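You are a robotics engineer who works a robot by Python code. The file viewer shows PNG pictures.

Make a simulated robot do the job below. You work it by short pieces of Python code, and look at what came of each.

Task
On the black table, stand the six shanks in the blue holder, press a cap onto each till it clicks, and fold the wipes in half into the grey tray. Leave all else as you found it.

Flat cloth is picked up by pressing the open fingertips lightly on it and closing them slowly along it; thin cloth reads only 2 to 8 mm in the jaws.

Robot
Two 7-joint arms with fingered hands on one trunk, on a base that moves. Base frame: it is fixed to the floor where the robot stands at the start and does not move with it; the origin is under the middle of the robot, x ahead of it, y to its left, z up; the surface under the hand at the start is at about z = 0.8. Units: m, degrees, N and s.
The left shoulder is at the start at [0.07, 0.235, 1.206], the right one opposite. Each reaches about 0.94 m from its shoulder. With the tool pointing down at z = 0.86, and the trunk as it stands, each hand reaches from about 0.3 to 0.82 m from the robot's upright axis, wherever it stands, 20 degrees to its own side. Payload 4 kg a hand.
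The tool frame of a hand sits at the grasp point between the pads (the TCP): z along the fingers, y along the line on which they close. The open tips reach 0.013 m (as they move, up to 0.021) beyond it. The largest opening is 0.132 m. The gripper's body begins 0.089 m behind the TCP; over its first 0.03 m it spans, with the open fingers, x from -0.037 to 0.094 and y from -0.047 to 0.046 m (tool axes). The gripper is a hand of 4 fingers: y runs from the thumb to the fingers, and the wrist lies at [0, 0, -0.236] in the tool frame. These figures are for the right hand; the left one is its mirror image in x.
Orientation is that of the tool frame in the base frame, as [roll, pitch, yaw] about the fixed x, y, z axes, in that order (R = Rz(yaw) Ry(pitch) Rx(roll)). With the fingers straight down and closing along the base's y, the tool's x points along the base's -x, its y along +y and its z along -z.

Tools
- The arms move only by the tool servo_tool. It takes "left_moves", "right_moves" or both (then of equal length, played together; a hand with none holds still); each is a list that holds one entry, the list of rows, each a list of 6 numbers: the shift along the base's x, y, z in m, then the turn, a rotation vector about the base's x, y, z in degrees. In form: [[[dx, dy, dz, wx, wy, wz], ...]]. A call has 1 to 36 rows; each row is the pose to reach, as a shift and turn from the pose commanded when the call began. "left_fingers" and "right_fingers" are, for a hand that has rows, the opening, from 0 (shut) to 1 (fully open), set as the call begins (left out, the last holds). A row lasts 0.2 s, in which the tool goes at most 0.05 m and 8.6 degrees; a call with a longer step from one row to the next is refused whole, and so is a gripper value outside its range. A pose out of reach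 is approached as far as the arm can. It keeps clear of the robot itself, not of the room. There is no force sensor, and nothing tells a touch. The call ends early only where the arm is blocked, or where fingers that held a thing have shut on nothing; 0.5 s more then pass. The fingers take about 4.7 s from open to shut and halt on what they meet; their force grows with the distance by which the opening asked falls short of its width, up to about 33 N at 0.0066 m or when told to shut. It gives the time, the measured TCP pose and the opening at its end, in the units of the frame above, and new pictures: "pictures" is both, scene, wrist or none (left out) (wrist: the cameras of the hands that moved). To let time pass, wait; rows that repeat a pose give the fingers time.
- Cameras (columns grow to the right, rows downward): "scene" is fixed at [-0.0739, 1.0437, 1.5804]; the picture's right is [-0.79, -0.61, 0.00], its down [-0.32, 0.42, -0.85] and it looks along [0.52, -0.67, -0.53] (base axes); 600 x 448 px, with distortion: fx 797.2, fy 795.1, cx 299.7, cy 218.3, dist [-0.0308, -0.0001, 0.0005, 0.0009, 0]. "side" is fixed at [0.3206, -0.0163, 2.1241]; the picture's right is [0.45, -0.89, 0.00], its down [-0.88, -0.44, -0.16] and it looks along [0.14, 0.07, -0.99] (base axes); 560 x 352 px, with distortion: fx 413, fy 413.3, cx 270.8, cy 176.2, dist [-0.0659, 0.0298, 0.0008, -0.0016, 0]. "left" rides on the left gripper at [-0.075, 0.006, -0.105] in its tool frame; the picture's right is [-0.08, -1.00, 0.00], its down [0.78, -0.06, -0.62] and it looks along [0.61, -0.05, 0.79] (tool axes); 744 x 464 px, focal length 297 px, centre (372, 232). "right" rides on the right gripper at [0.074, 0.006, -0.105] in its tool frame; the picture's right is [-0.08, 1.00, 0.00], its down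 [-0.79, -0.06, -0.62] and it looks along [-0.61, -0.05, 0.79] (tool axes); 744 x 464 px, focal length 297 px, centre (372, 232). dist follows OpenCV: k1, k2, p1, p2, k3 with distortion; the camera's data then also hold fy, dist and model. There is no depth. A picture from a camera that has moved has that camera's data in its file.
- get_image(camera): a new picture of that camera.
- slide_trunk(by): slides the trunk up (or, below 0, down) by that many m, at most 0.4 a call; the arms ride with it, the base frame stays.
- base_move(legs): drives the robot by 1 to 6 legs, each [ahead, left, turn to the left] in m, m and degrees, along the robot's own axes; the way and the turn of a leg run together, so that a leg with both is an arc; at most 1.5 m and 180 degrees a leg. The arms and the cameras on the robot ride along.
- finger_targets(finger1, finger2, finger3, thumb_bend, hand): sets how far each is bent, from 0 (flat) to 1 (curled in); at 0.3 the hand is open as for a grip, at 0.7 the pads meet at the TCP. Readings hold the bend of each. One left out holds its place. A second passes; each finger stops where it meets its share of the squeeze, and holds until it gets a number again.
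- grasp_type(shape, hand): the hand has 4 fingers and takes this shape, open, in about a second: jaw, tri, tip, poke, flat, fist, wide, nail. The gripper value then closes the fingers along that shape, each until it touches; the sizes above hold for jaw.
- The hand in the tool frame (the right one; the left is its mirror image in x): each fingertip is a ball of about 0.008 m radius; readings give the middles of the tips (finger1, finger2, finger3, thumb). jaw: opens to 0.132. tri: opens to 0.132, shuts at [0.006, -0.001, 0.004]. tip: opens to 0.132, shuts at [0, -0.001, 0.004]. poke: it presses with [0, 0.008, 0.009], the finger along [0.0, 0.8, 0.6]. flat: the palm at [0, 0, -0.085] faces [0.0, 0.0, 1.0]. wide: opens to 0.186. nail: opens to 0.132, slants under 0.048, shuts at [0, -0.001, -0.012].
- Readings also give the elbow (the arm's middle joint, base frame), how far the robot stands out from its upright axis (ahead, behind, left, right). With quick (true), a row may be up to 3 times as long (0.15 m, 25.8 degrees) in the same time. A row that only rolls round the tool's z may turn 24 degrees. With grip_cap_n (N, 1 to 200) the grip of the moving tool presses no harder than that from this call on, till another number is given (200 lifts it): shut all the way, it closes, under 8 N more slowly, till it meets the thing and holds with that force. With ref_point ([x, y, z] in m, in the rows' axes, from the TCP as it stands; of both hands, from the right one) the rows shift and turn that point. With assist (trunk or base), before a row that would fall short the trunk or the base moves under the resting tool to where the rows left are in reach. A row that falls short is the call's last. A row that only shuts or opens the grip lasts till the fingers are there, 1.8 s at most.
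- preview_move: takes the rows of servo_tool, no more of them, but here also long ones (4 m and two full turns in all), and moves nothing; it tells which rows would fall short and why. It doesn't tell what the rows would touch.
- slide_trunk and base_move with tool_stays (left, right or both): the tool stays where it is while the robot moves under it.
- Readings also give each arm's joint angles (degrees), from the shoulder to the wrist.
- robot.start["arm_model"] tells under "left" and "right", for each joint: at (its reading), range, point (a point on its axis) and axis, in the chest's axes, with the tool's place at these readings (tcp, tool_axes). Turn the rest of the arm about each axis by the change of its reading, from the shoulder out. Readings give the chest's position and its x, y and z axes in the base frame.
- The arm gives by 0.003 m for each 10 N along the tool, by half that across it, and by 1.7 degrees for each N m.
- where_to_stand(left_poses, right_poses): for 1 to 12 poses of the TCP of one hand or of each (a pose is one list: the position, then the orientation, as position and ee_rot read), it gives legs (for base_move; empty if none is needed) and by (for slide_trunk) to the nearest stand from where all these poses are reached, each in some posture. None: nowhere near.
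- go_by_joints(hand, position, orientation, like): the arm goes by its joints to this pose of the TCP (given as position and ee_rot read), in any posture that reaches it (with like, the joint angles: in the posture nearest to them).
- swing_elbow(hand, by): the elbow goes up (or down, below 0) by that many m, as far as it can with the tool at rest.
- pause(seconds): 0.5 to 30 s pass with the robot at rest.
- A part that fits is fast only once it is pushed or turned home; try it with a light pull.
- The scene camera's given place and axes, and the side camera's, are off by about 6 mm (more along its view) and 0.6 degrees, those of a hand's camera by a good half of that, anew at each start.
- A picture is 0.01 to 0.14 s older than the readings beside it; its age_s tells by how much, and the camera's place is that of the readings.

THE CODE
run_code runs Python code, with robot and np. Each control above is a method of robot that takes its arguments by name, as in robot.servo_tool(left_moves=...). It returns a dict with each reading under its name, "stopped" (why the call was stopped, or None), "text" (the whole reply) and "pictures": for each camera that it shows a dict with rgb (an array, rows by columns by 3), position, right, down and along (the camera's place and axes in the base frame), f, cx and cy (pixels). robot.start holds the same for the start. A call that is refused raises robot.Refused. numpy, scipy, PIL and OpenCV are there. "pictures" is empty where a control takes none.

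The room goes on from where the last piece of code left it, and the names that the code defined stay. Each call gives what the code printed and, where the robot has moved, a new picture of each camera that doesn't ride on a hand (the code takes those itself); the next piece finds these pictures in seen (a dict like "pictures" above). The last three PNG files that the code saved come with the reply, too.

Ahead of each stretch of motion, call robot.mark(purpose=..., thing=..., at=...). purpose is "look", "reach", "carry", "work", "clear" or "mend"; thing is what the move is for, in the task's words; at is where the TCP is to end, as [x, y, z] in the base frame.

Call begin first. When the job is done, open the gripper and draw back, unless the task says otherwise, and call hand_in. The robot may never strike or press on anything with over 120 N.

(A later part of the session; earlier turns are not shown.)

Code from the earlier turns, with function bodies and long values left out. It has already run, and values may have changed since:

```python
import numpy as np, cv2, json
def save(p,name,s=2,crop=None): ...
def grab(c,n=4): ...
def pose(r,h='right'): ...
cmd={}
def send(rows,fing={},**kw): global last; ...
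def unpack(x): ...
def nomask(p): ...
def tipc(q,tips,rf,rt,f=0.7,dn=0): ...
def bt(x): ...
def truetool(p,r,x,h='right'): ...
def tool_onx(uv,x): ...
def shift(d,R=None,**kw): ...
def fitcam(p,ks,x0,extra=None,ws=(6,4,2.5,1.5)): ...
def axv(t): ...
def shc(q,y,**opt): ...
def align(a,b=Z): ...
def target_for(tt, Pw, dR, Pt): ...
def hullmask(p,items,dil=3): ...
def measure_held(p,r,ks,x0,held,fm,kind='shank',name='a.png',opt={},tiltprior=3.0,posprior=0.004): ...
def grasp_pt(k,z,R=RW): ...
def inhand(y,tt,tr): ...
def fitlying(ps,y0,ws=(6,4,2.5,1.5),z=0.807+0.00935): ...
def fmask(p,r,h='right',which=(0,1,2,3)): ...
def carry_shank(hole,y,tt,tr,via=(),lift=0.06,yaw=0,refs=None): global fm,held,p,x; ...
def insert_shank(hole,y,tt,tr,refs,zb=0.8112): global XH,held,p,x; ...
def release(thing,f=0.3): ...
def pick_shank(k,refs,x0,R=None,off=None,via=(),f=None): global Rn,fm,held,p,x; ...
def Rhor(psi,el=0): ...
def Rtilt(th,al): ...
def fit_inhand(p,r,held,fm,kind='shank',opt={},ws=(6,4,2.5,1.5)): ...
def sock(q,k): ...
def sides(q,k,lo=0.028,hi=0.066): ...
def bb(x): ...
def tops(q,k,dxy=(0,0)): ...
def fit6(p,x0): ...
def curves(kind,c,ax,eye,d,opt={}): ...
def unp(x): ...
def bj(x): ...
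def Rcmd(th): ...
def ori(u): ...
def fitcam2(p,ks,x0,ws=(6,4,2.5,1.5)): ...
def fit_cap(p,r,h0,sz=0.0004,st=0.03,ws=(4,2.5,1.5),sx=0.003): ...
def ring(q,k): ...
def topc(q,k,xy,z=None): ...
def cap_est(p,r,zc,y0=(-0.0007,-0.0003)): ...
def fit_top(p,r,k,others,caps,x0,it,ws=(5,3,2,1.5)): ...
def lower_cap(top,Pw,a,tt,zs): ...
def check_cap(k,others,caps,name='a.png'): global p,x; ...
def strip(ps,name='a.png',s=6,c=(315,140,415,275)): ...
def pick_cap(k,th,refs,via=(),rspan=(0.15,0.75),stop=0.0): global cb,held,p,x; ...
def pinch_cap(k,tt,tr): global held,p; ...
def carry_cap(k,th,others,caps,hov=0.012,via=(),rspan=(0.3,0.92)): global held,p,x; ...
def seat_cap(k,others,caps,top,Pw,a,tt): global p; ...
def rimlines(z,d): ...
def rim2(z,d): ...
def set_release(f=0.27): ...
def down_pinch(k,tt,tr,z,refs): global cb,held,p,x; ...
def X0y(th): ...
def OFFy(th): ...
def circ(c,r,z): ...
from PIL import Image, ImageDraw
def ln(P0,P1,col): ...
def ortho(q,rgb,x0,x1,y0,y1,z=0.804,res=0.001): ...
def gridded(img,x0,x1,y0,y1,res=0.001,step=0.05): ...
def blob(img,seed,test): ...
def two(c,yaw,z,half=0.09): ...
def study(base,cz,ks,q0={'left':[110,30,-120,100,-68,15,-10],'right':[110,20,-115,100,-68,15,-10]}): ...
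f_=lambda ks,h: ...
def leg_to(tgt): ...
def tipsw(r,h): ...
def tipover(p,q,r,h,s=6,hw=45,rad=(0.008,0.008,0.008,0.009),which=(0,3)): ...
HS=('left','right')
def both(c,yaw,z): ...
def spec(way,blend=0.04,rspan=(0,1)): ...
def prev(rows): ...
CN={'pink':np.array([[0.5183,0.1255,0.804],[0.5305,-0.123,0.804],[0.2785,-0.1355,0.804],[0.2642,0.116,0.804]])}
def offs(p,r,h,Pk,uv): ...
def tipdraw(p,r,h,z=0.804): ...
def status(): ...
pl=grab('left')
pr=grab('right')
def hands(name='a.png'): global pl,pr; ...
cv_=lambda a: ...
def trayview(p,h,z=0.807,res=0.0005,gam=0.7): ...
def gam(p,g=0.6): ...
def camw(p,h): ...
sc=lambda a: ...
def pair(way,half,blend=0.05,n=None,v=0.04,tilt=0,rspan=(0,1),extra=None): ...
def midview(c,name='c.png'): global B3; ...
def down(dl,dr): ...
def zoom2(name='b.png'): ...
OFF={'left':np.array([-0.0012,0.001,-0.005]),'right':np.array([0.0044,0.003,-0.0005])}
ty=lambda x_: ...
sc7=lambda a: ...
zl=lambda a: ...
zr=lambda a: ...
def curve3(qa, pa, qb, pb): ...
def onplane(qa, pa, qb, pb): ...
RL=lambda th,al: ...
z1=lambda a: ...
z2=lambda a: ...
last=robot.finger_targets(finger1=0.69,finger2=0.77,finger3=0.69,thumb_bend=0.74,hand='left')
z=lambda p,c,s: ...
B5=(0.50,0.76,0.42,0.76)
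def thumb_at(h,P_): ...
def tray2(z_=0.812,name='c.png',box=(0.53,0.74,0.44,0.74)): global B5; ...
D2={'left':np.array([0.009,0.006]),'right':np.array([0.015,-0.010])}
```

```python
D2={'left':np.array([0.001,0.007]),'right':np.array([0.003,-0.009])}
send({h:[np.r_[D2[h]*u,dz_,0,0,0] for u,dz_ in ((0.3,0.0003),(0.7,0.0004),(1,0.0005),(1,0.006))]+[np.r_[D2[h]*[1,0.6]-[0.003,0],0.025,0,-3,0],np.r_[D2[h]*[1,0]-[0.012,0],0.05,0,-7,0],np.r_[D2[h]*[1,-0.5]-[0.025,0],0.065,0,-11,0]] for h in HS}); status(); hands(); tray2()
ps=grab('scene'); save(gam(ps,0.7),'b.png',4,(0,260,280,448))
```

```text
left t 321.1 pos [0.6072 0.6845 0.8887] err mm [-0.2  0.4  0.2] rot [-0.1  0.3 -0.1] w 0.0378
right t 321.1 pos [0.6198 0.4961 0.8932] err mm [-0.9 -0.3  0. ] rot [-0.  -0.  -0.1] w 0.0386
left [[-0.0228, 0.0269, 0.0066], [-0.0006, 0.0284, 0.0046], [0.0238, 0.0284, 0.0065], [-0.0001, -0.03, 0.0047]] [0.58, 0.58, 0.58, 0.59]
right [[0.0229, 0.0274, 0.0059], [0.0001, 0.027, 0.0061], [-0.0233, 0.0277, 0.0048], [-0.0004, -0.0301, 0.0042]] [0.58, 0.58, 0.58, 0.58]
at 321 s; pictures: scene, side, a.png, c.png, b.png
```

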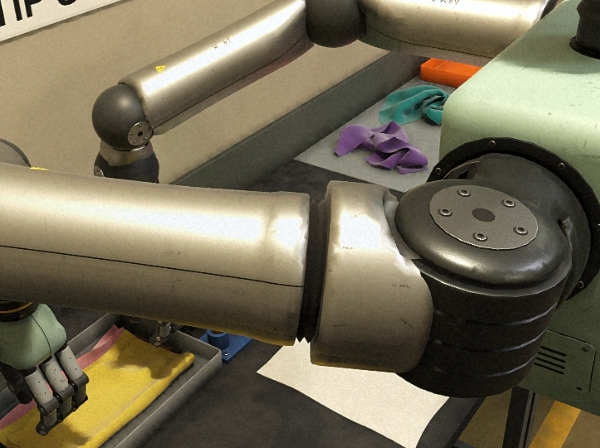

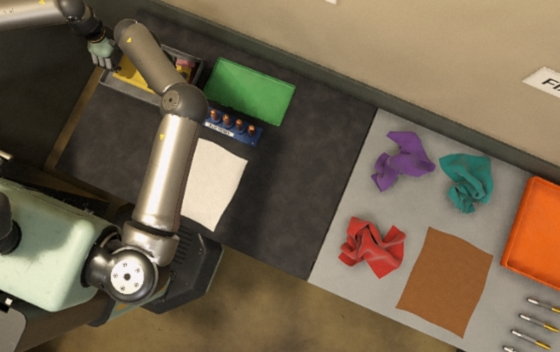

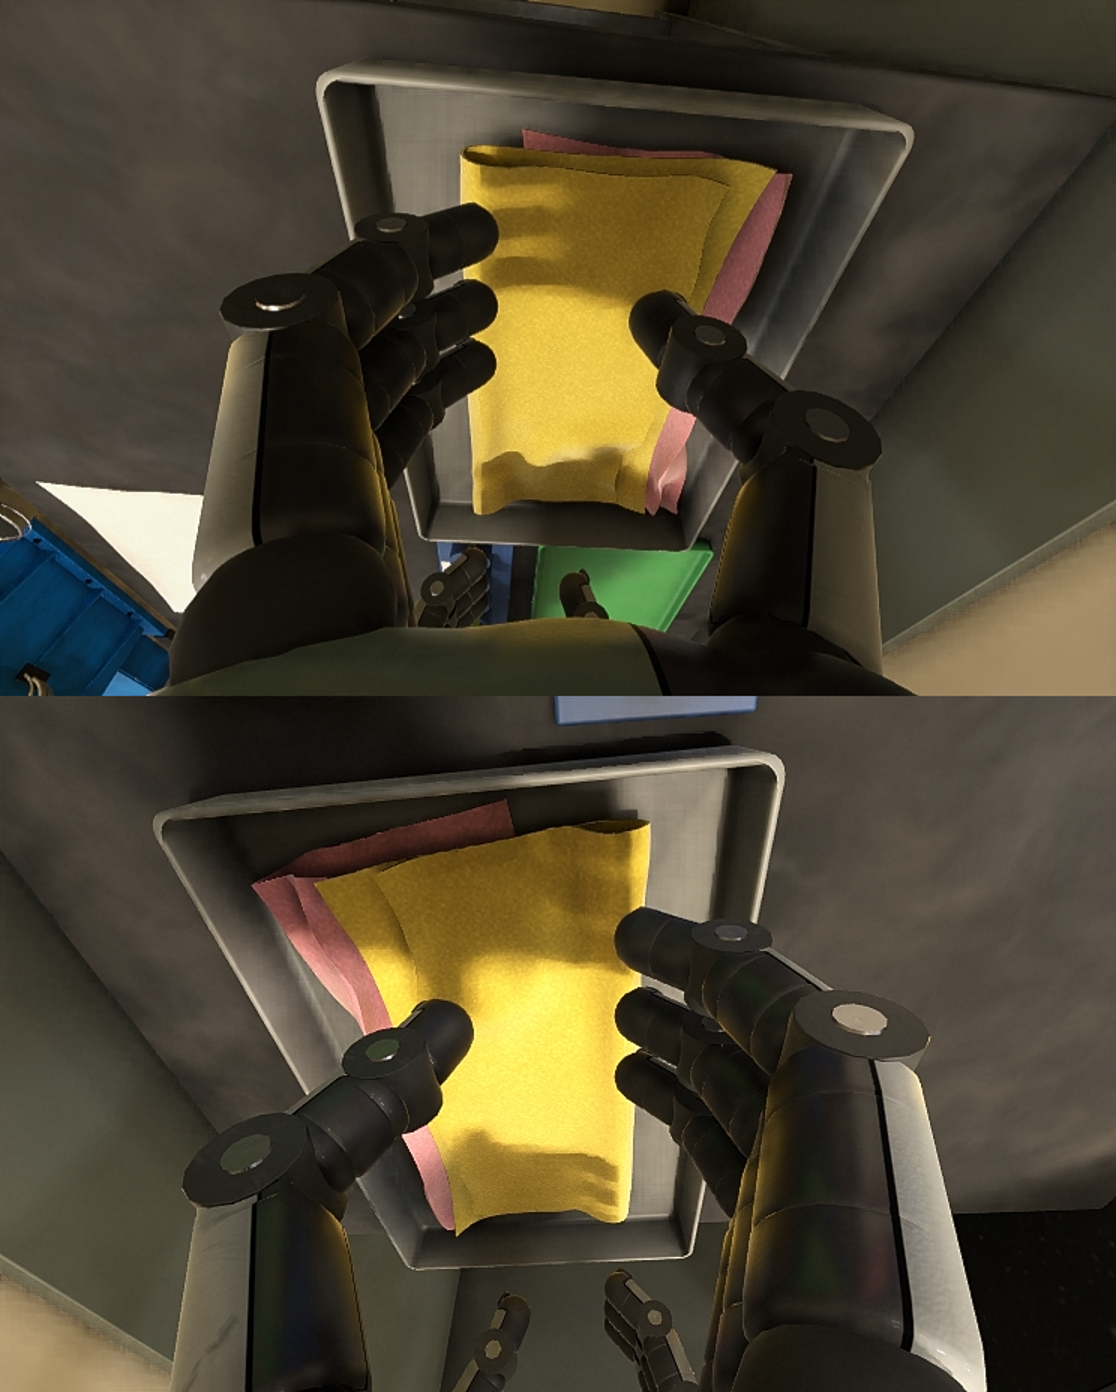

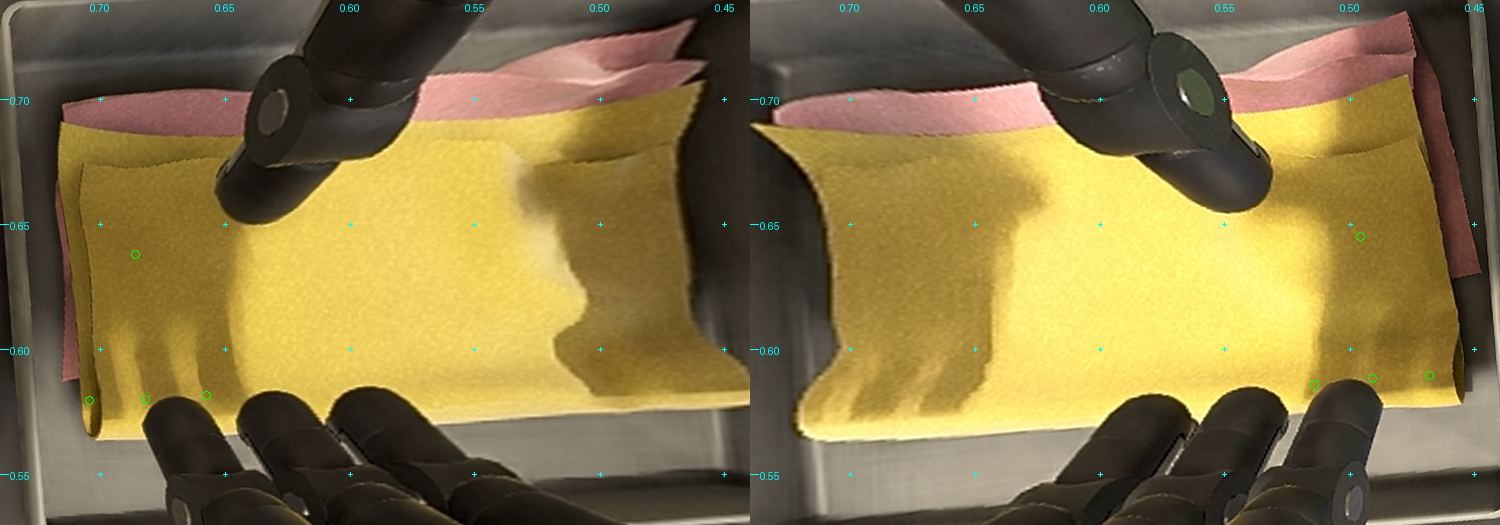

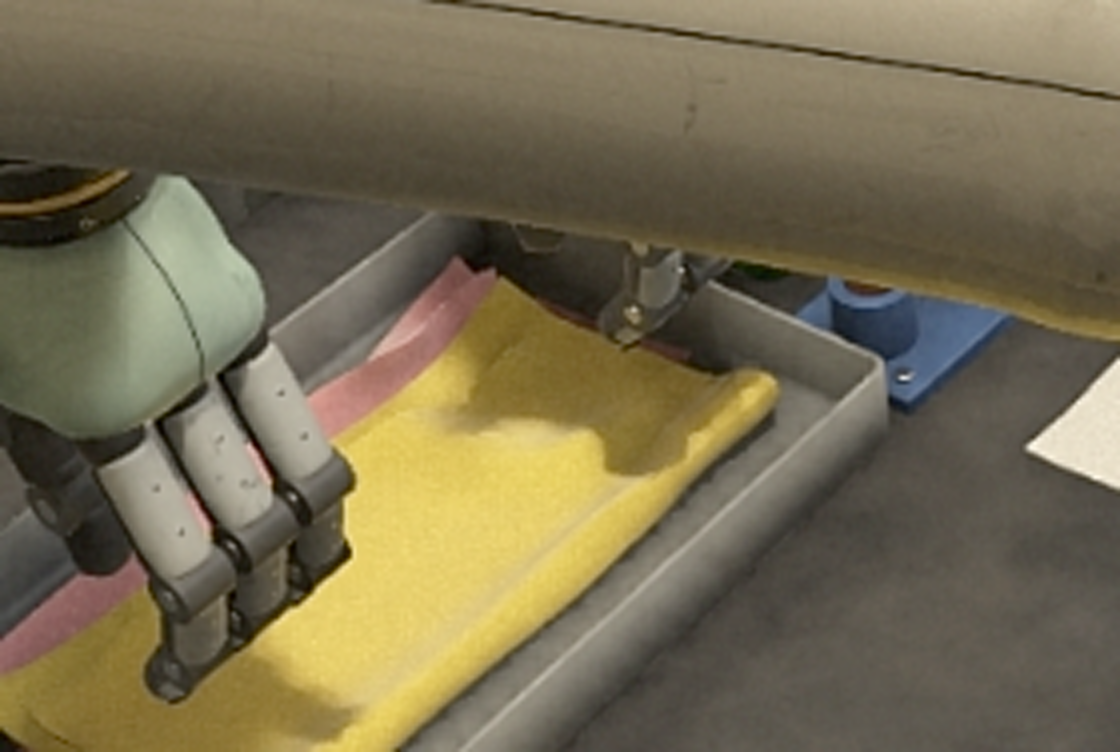

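```python
w=(0.383,0.283,2.0); HALF=0.087
rows=pair([(0.42,0.57,0.905,3),(w[0]+0.005,w[1]+0.01,0.895,2),(w[0],w[1],0.845,w[2])],HALF,blend=[0.09,0.045],tilt=0.4,v=0.045)
print(len(rows['left'])); r_=prev(rows)
tp=np.array([cmd['right'][0]+q_[:3] for q_ in rows['right']]); print(tp.round(3))
assert 'every row is in reach' in r_['text']
robot.mark(purpose='reach',thing='white wipe',at=[0.39,0.2,0.815])
send(rows,{'left':0.44,'right':0.44}); status(); hands()
```

```text
14
every row is in reach
left fingertips at the last pose, as now bent (base frame): [[0.351, 0.393, 0.834], [0.35, 0.37, 0.835], [0.351, 0.347, 0.834], [0.408, 0.372, 0.836]]
right fingertips at the last pose, as now bent (base frame): [[0.363, 0.175, 0.839], [0.362, 0.198, 0.839], [0.362, 0.221, 0.84], [0.42, 0.2, 0.84]]
[[0.613 0.496 0.894]
 [0.589 0.495 0.895]
 [0.554 0.493 0.897]
 [0.512 0.49  0.9  ]
 [0.47  0.479 0.902]
 [0.437 0.451 0.902]
 [0.42  0.41  0.902]
 [0.414 0.366 0.9  ]
 [0.409 0.323 0.899]
 [0.404 0.279 0.897]
 [0.399 0.237 0.894]
 [0.394 0.209 0.874]
 [0.391 0.201 0.852]
 [0.39  0.199 0.844]]
left t 325.0 pos [0.3787 0.3714 0.8408] err mm [-0.1  0.5  0.8] rot [-0.2 -0.   0.1] w 0.0568
right t 325.0 pos [0.3909 0.1995 0.8444] err mm [ 0.5  0.4 -0.1] rot [-0.  -0.2  0.2] w 0.0574
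left [[-0.0231, 0.0365, 0.006], [0.0003, 0.0369, 0.005], [0.0237, 0.0369, 0.0057], [0.0003, -0.0379, 0.0037]] [0.53, 0.53, 0.52, 0.53]
right [[0.0232, 0.0367, 0.0059], [0.0004, 0.0365, 0.0059], [-0.0227, 0.0371, 0.0057], [0.0012, -0.039, 0.0035]] [0.53, 0.53, 0.53, 0.52]
at 325 s; pictures: scene, side, a.png
```

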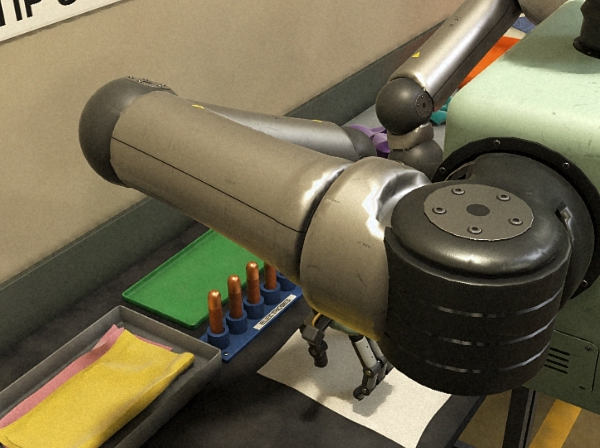

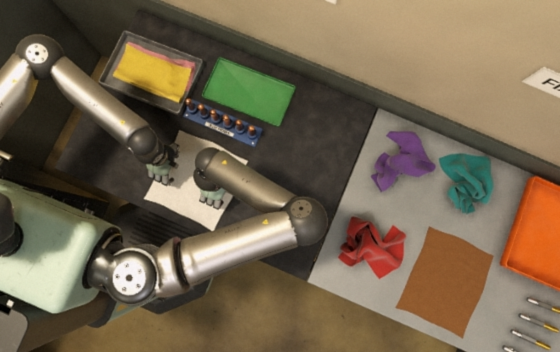

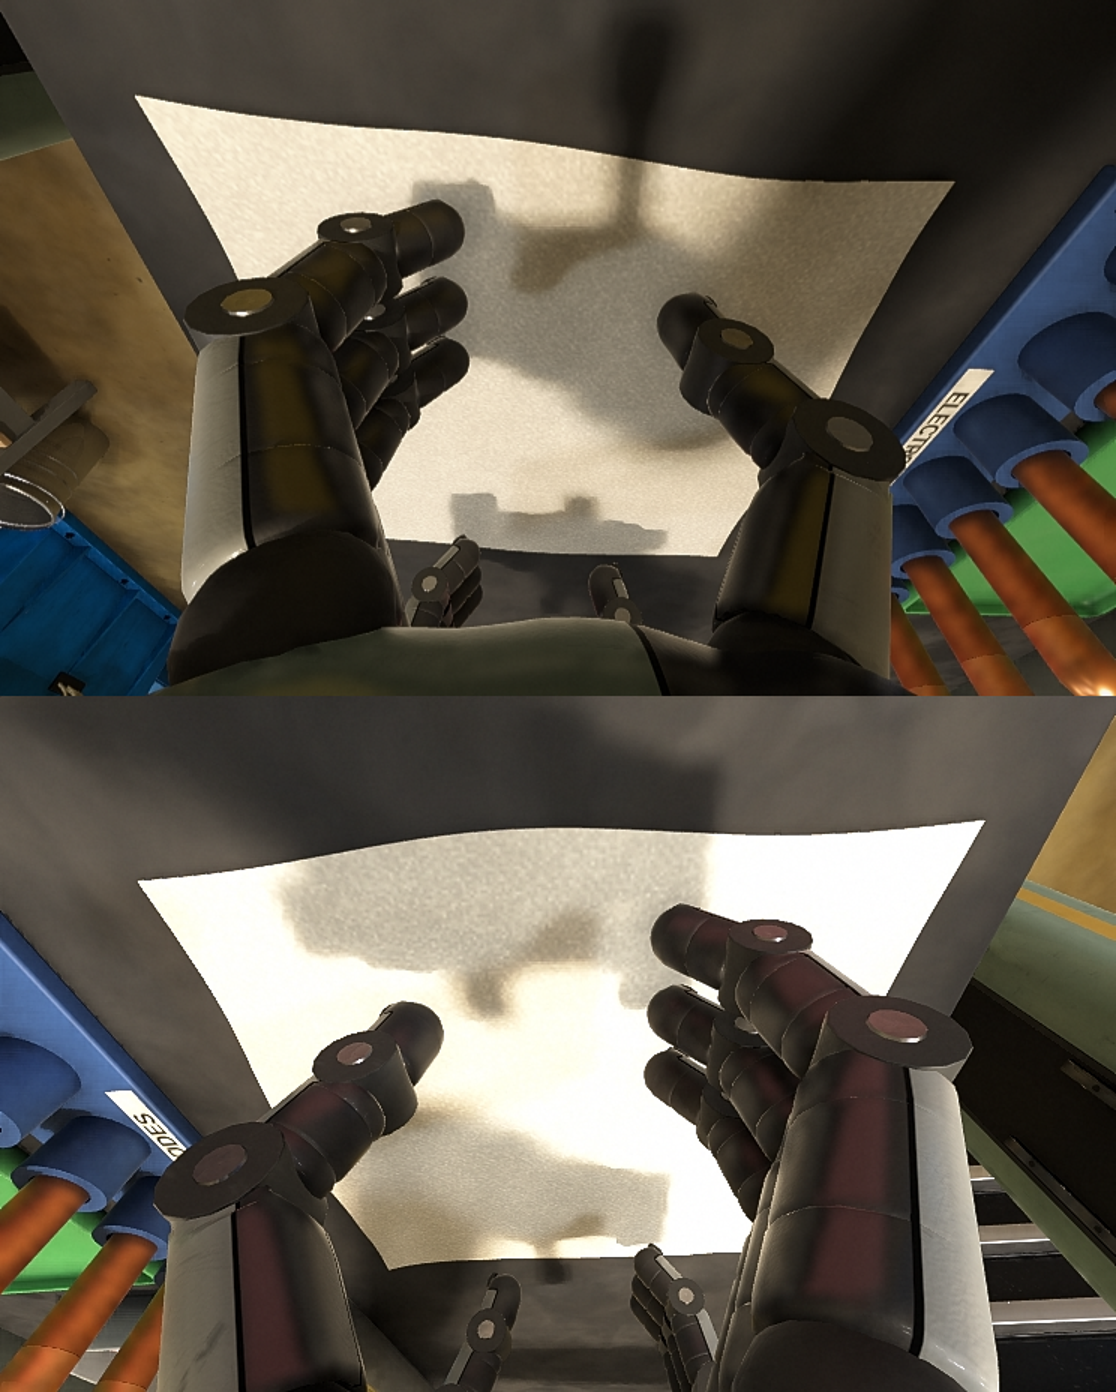

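```python
k=CN['white']
tl=offs(pl,last,'left',k[[3,0,1]],cv_([[135,95],[955,182],[717,556]]))
tr_=offs(pr,last,'right',k[[1,2,0]],cv_([[138,185],[986,124],[388,573]]))
midview(w)
for h,t in (('left',tl),('right',tr_)):
    T=tipsw(last,h); m=(T[1]+T[3])/2-pose(last,h)[0]+t; print(h,'pinch middle true',m.round(4))
```

```text
left true [0.3808 0.3684 0.8445] cmd-true [-2.   2.6 -4.5] rot [-0.2  -0.01  0.25] res [ 0.1  0.3 -0.9 -1.1  1.7  1.6  1.3 -1.   1.4]
right true [0.3866 0.1971 0.8459] cmd-true [ 3.8  1.9 -1.4] rot [-0.13  0.04  0.  ] res [-0.4  0.2  0.2  0.3  0.5 -1.1 -0.9 -0.2 -0.1]
left pinch middle true [0.3812 0.3681 0.8402]
right pinch middle true [0.3879 0.1964 0.8412]
at 325 s; pictures: c.png
```

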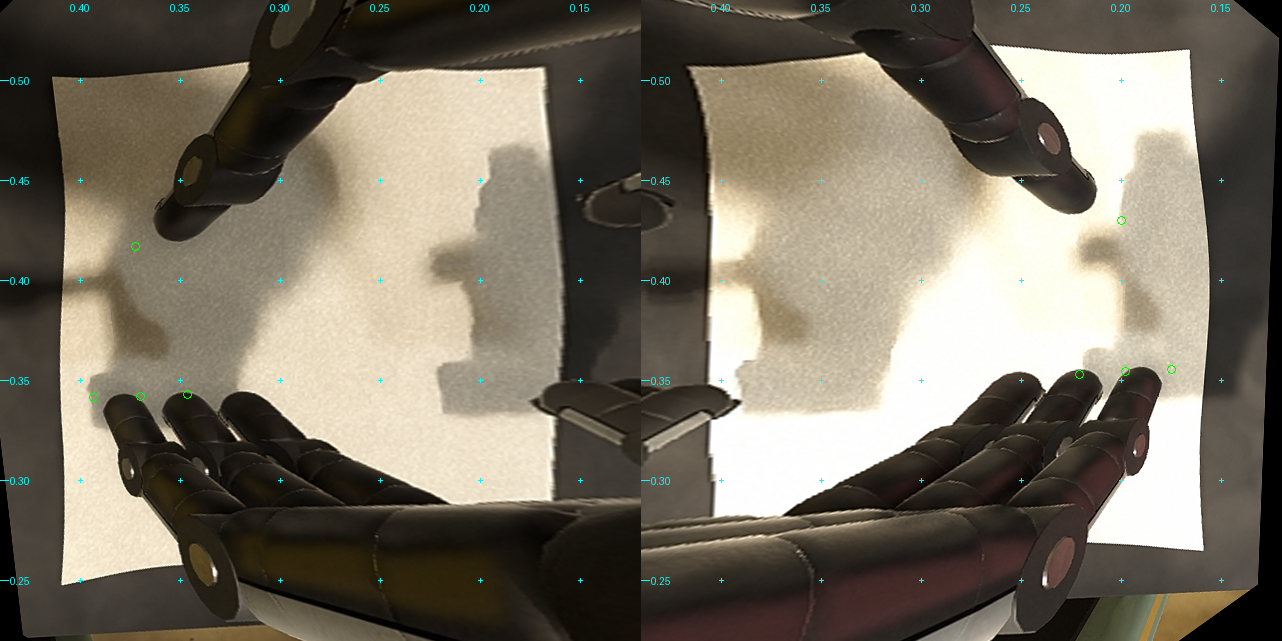

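```python
dl=np.array([0,0.002,0.8105-cmd['left'][0][2]]); dr=np.array([-0.001,-0.002,0.8130-cmd['right'][0][2]])
send({h:[np.r_[d[:2]*min(1,u*1.6),d[2]*u,0,0.5*min(1,u*1.6),0] for u in (0.25,0.58,0.84,0.95,1)] for h,d in (('left',dl),('right',dr))}); status()
```

```text
left t 326.5 pos [0.3787 0.3732 0.8138] err mm [-0.1  0.3  3.3] rot [-0.3 -0.1  0. ] w 0.0571
right t 326.5 pos [0.3895 0.1975 0.816 ] err mm [0.1 0.4 3. ] rot [0.1 0.  0.3] w 0.0574
left [[-0.0225, 0.0365, 0.0055], [0.0003, 0.0369, 0.005], [0.0237, 0.0369, 0.0057], [0.0003, -0.0379, 0.0037]] [0.52, 0.53, 0.52, 0.53]
right [[0.0232, 0.0369, 0.0051], [0.0004, 0.0365, 0.0059], [-0.0227, 0.0371, 0.0057], [0.0012, -0.039, 0.0035]] [0.53, 0.52, 0.53, 0.53]
at 326 s; pictures: scene, side
```

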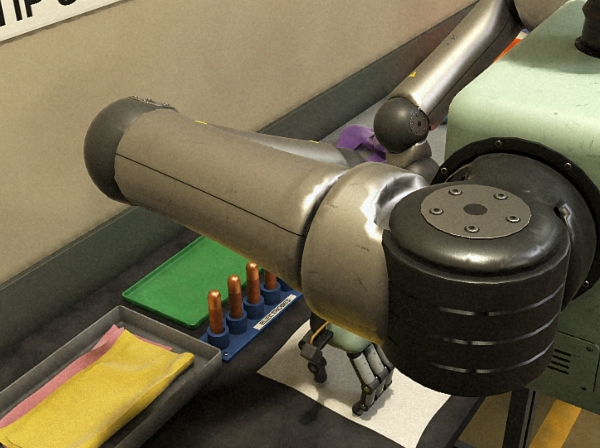

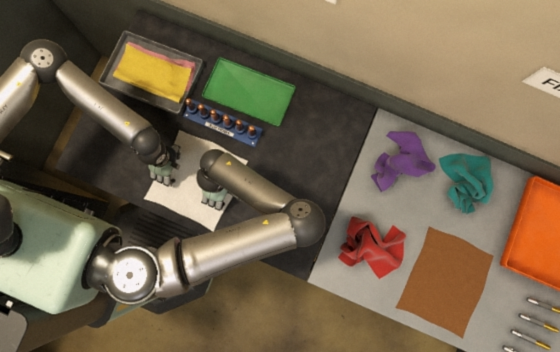

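```python
robot.mark(purpose='work',thing='white wipe',at=[float(v) for v in cmd['right'][0]])
send({h:[[0,0,0,0,0,0]]*7 for h in HS},{'left':0.12,'right':0.12}); status(); hands(); midview(w)
```

```text
left t 328.7 pos [0.3796 0.3724 0.8139] err mm [ 0.8 -0.5  3.4] rot [-0.3 -0.1  0.1] w 0.0162
right t 328.7 pos [0.3905 0.1978 0.8159] err mm [1.1 0.7 2.9] rot [0.2 0.1 0.3] w 0.0092
STOPPED stopped in row 2 (left hand): the held thing left the tool; the commanded pose is now the measured one
left [[-0.0232, 0.0146, 0.0046], [-0.0003, 0.0169, 0.0064], [0.0226, 0.0174, 0.0059], [-0.0004, -0.0166, 0.003]] [0.66, 0.65, 0.64, 0.65]
right [[0.0229, 0.0157, 0.0027], [-0.0003, 0.0127, 0.0054], [-0.0231, 0.0025, 0.0026], [0.0, -0.0038, -0.0007]] [0.66, 0.68, 0.73, 0.72]
at 329 s; pictures: scene, side, a.png, c.png
```

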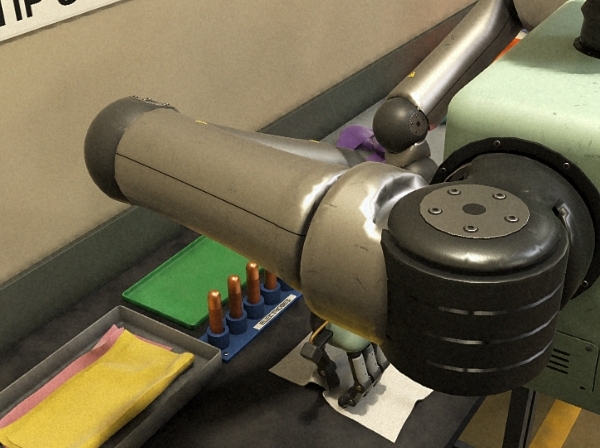

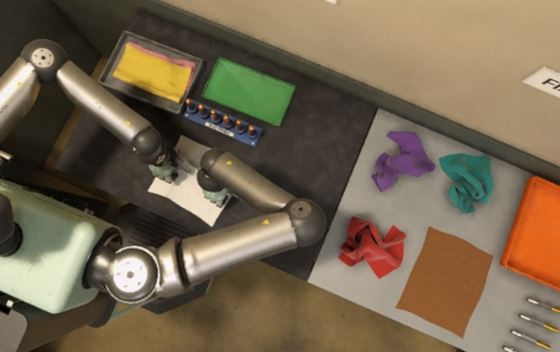

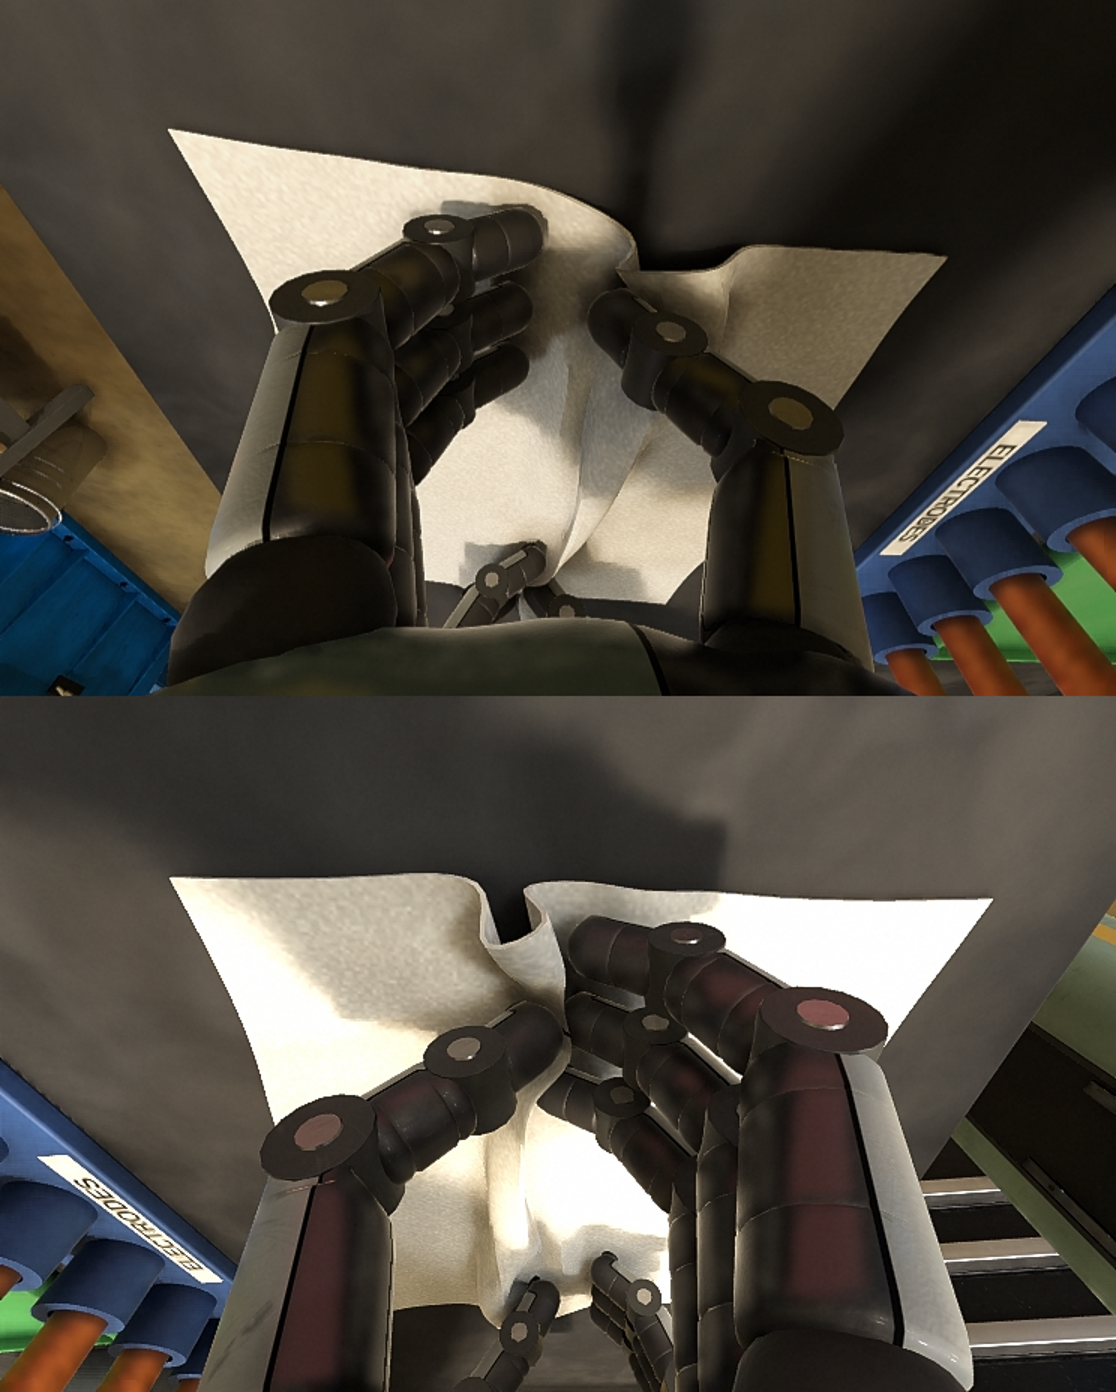

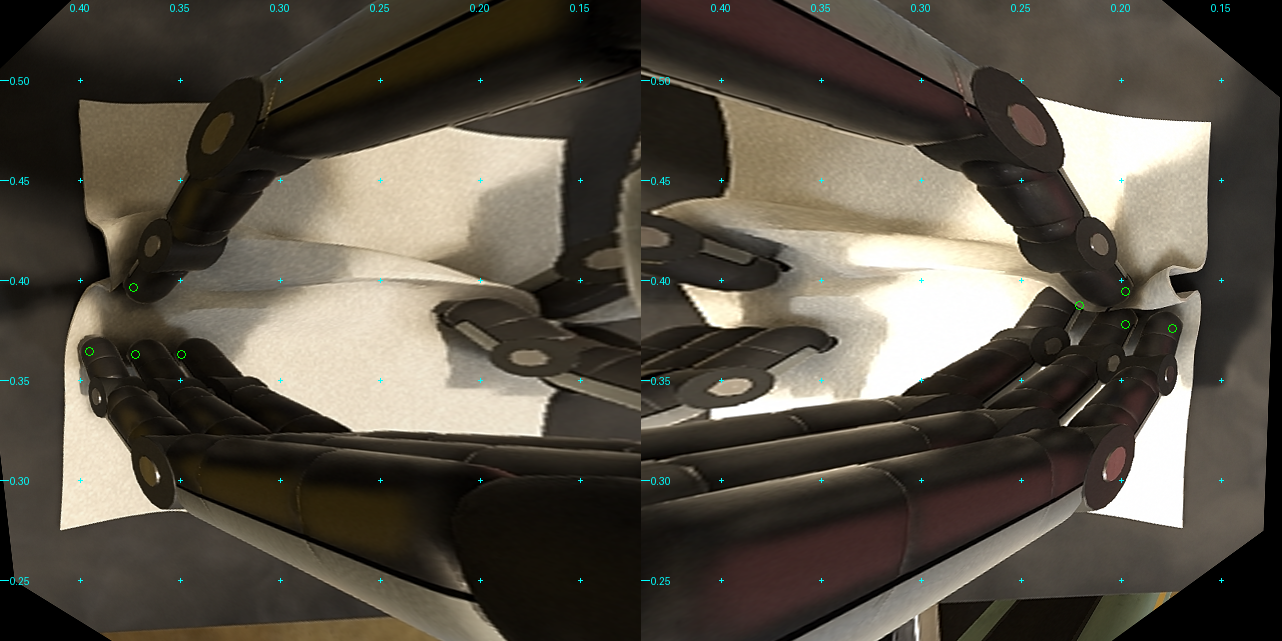

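```python
last=robot.finger_targets(finger1=0.68,finger2=0.77,finger3=0.69,thumb_bend=0.74,hand='right'); status()
robot.mark(purpose='mend',thing='white wipe',at=[0.388,0.37,0.813])
send({'left':[[0,0,0.008,0,0,0],[0.003,-0.001,0.018,0,0,0],[0.008,-0.003,0.021,0,0,0]]},{'left':0.27}); status(); hands(); midview(w)
save(gam(pl,1.0),'b.png',4,(250,100,560,400))
```

```text
left [[-0.0225, 0.0168, 0.0051], [-0.0003, 0.0169, 0.0064], [0.0226, 0.0174, 0.0059], [0.0006, -0.0182, 0.0034]] [0.65, 0.64, 0.65, 0.65]
right [[0.0237, 0.013, 0.0048], [0.0001, 0.0109, 0.005], [-0.0237, 0.0091, 0.0049], [-0.0008, -0.005, 0.0015]] [0.67, 0.68, 0.7, 0.72]
left t 331.0 pos [0.3864 0.3698 0.8335] err mm [-1.2  0.4 -1.4] rot [ 0.1  0.1 -0.1] w 0.0356
left [[-0.0231, 0.0259, 0.005], [-0.0002, 0.0256, 0.0047], [0.0234, 0.0264, 0.0054], [0.0005, -0.0278, 0.0041]] [0.59, 0.59, 0.59, 0.59]
right [[0.0237, 0.013, 0.0048], [0.0001, 0.0109, 0.005], [-0.0237, 0.0091, 0.0049], [-0.0008, -0.005, 0.0015]] [0.67, 0.68, 0.7, 0.72]
at 331 s; pictures: scene, side, a.png, c.png, b.png
```

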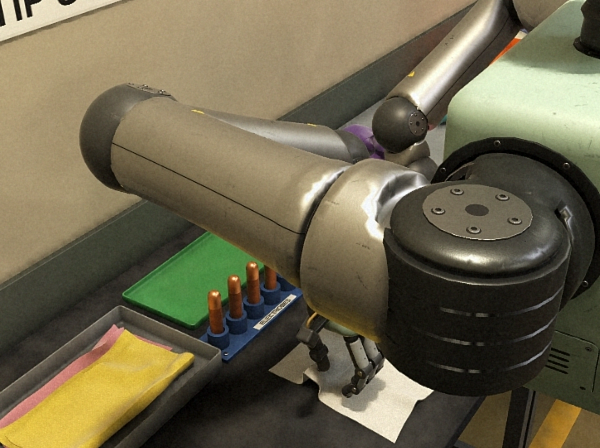

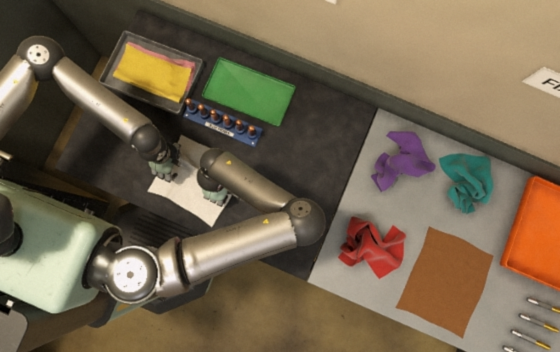

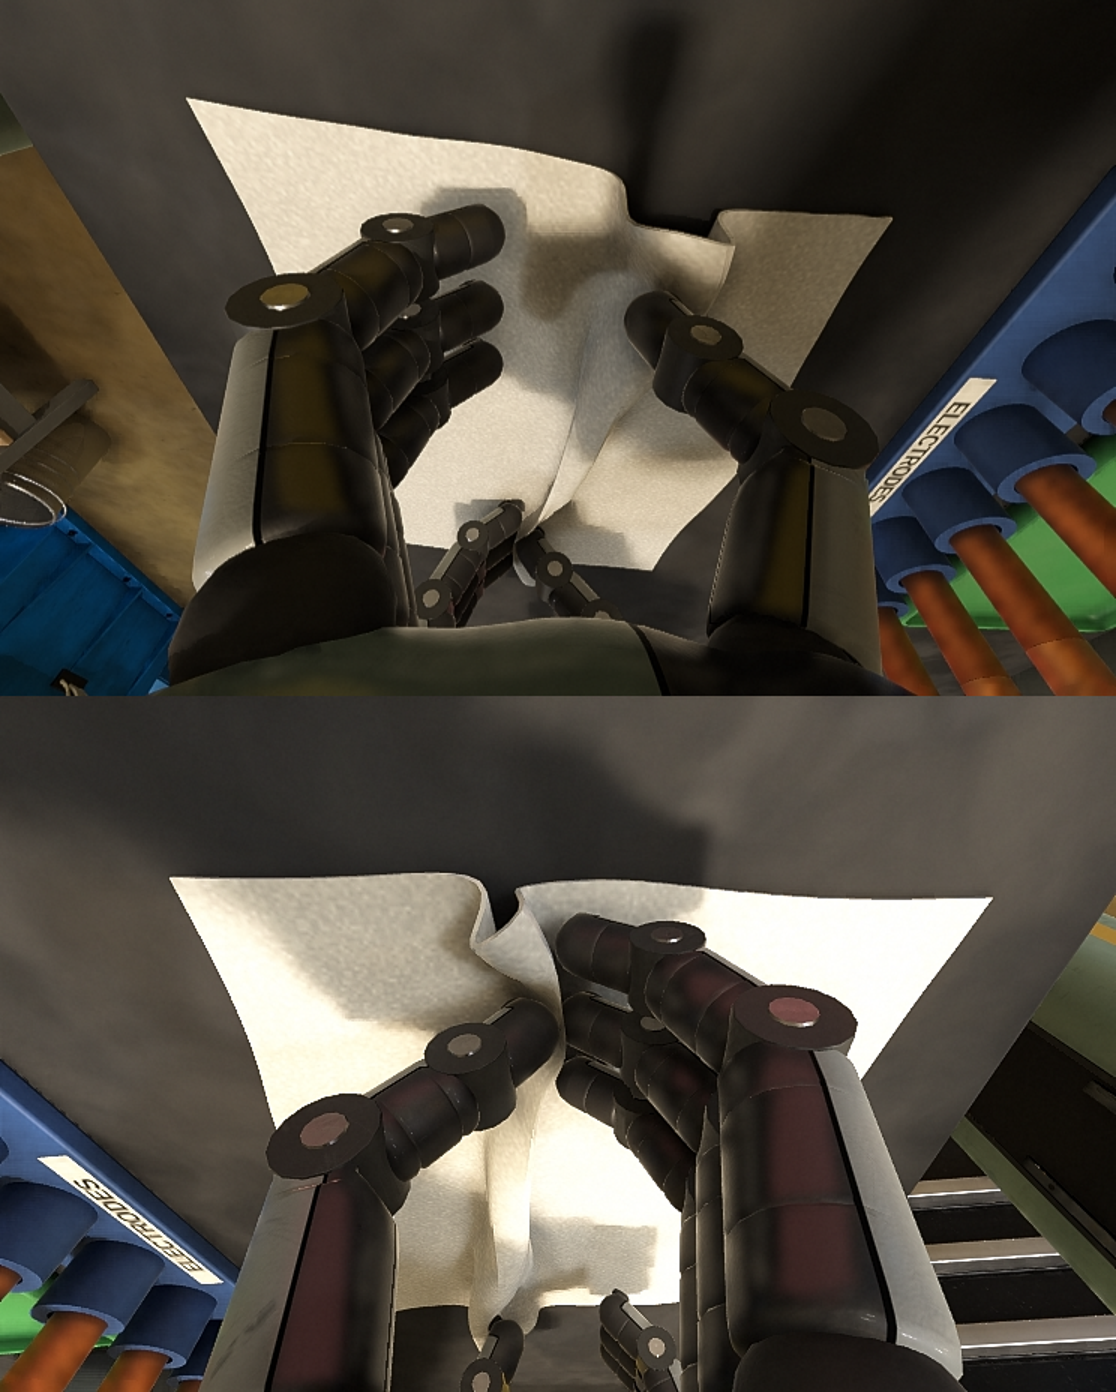

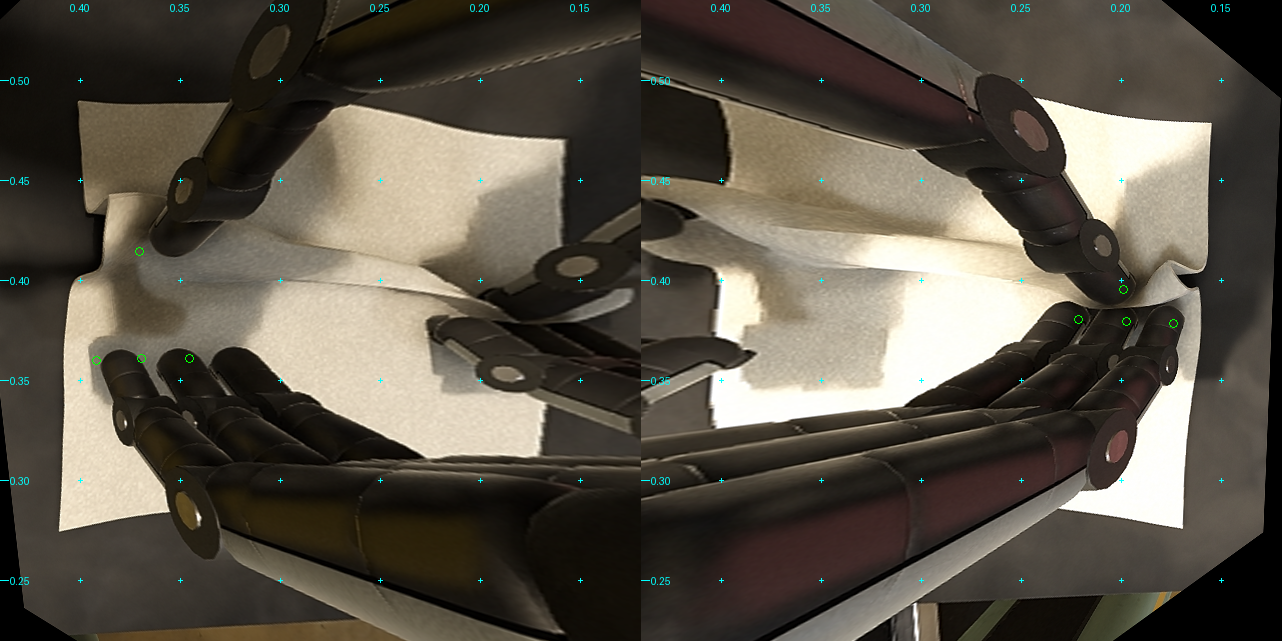

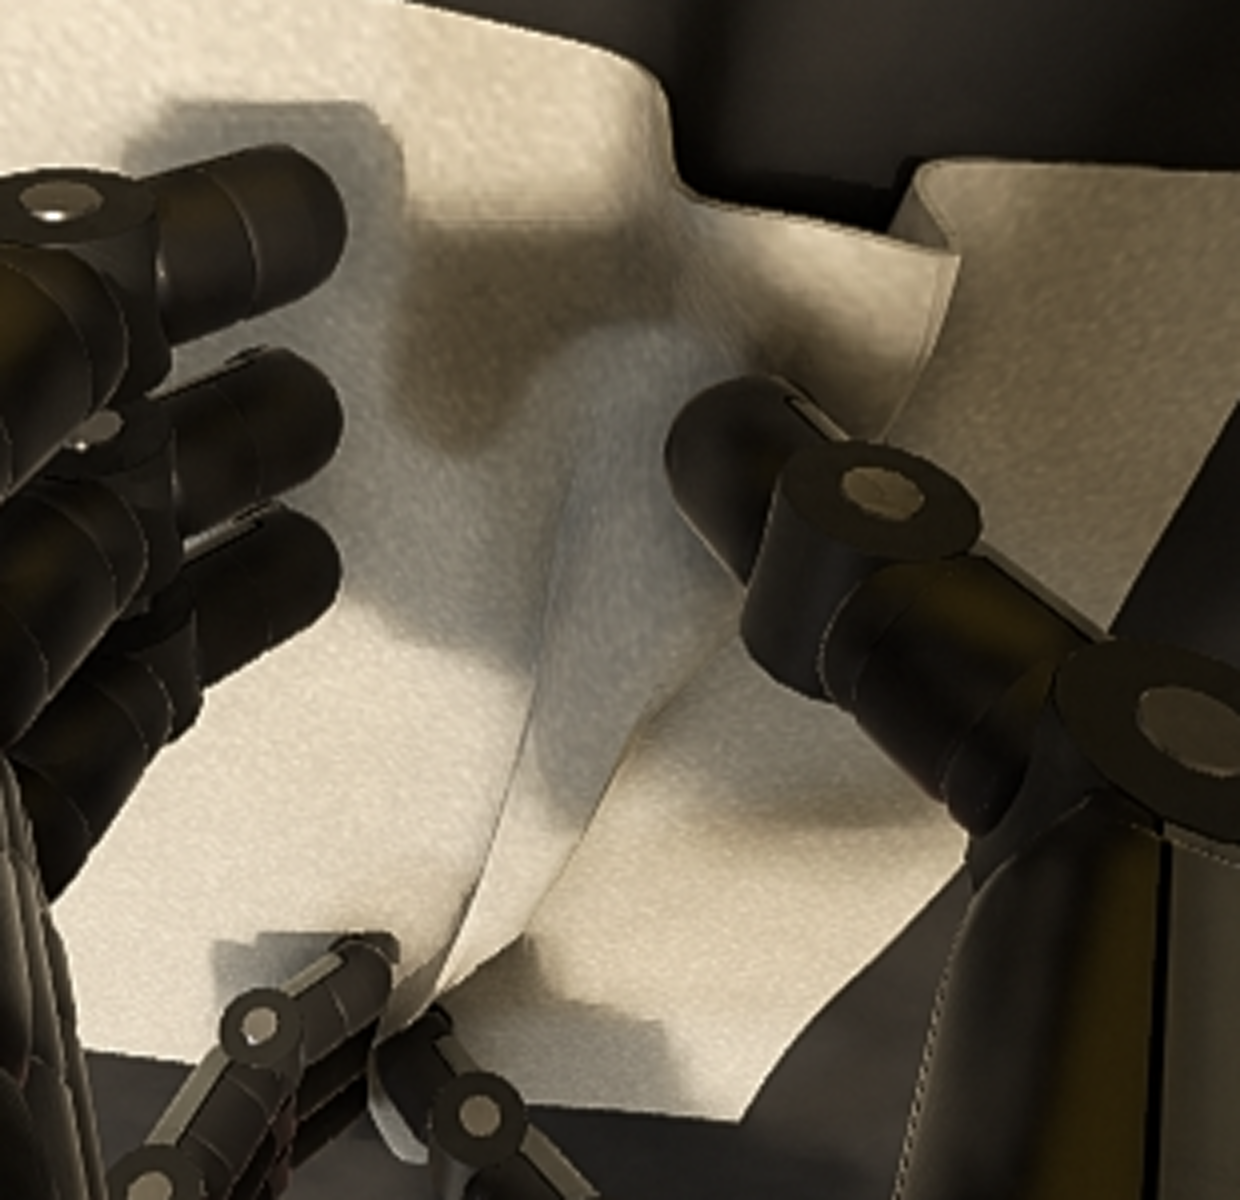

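```python
cmd['left']=pose(last,'left')
d=np.array([0.008,-0.001,0.8115-cmd['left'][0][2]])
send({'left':[np.r_[d[:2]*min(1,u*2.5),d[2]*u,0,0.9*min(1,u*2),0] for u in (0.2,0.55,0.85,1)]}); status()
robot.mark(purpose='work',thing='white wipe',at=[float(v) for v in cmd['left'][0]])
send({'left':[[0]*6]*4},{'left':0.09}); status(); hands(); midview(w)
save(gam(pl,1.0),'b.png',4,(250,100,560,400))
```

```text
left t 332.1 pos [0.3953 0.3691 0.814 ] err mm [0.9 0.3 2.5] rot [ 0.1 -0.5  0.1] w 0.0356
left [[-0.0231, 0.0266, 0.0059], [-0.0002, 0.0256, 0.0047], [0.0234, 0.0264, 0.0054], [-0.0008, -0.0269, 0.0034]] [0.59, 0.59, 0.59, 0.59]
right [[0.0237, 0.013, 0.0048], [0.0001, 0.0109, 0.005], [-0.0237, 0.0091, 0.0049], [-0.0008, -0.005, 0.0015]] [0.67, 0.68, 0.7, 0.72]
left t 334.2 pos [0.394  0.3688 0.8127] err mm [-0.4  0.   1.2] rot [ 0.1 -0.1 -0. ] w 0.0056
left [[-0.0222, 0.0063, 0.0034], [0.0001, 0.0097, 0.0052], [0.0223, 0.0063, 0.0035], [-0.0003, -0.0083, 0.0026]] [0.71, 0.69, 0.71, 0.68]
right [[0.0237, 0.013, 0.0048], [0.0001, 0.0109, 0.005], [-0.0237, 0.0091, 0.0049], [-0.0008, -0.005, 0.0015]] [0.67, 0.68, 0.69, 0.72]
at 334 s; pictures: scene, side, a.png, c.png, b.png
```

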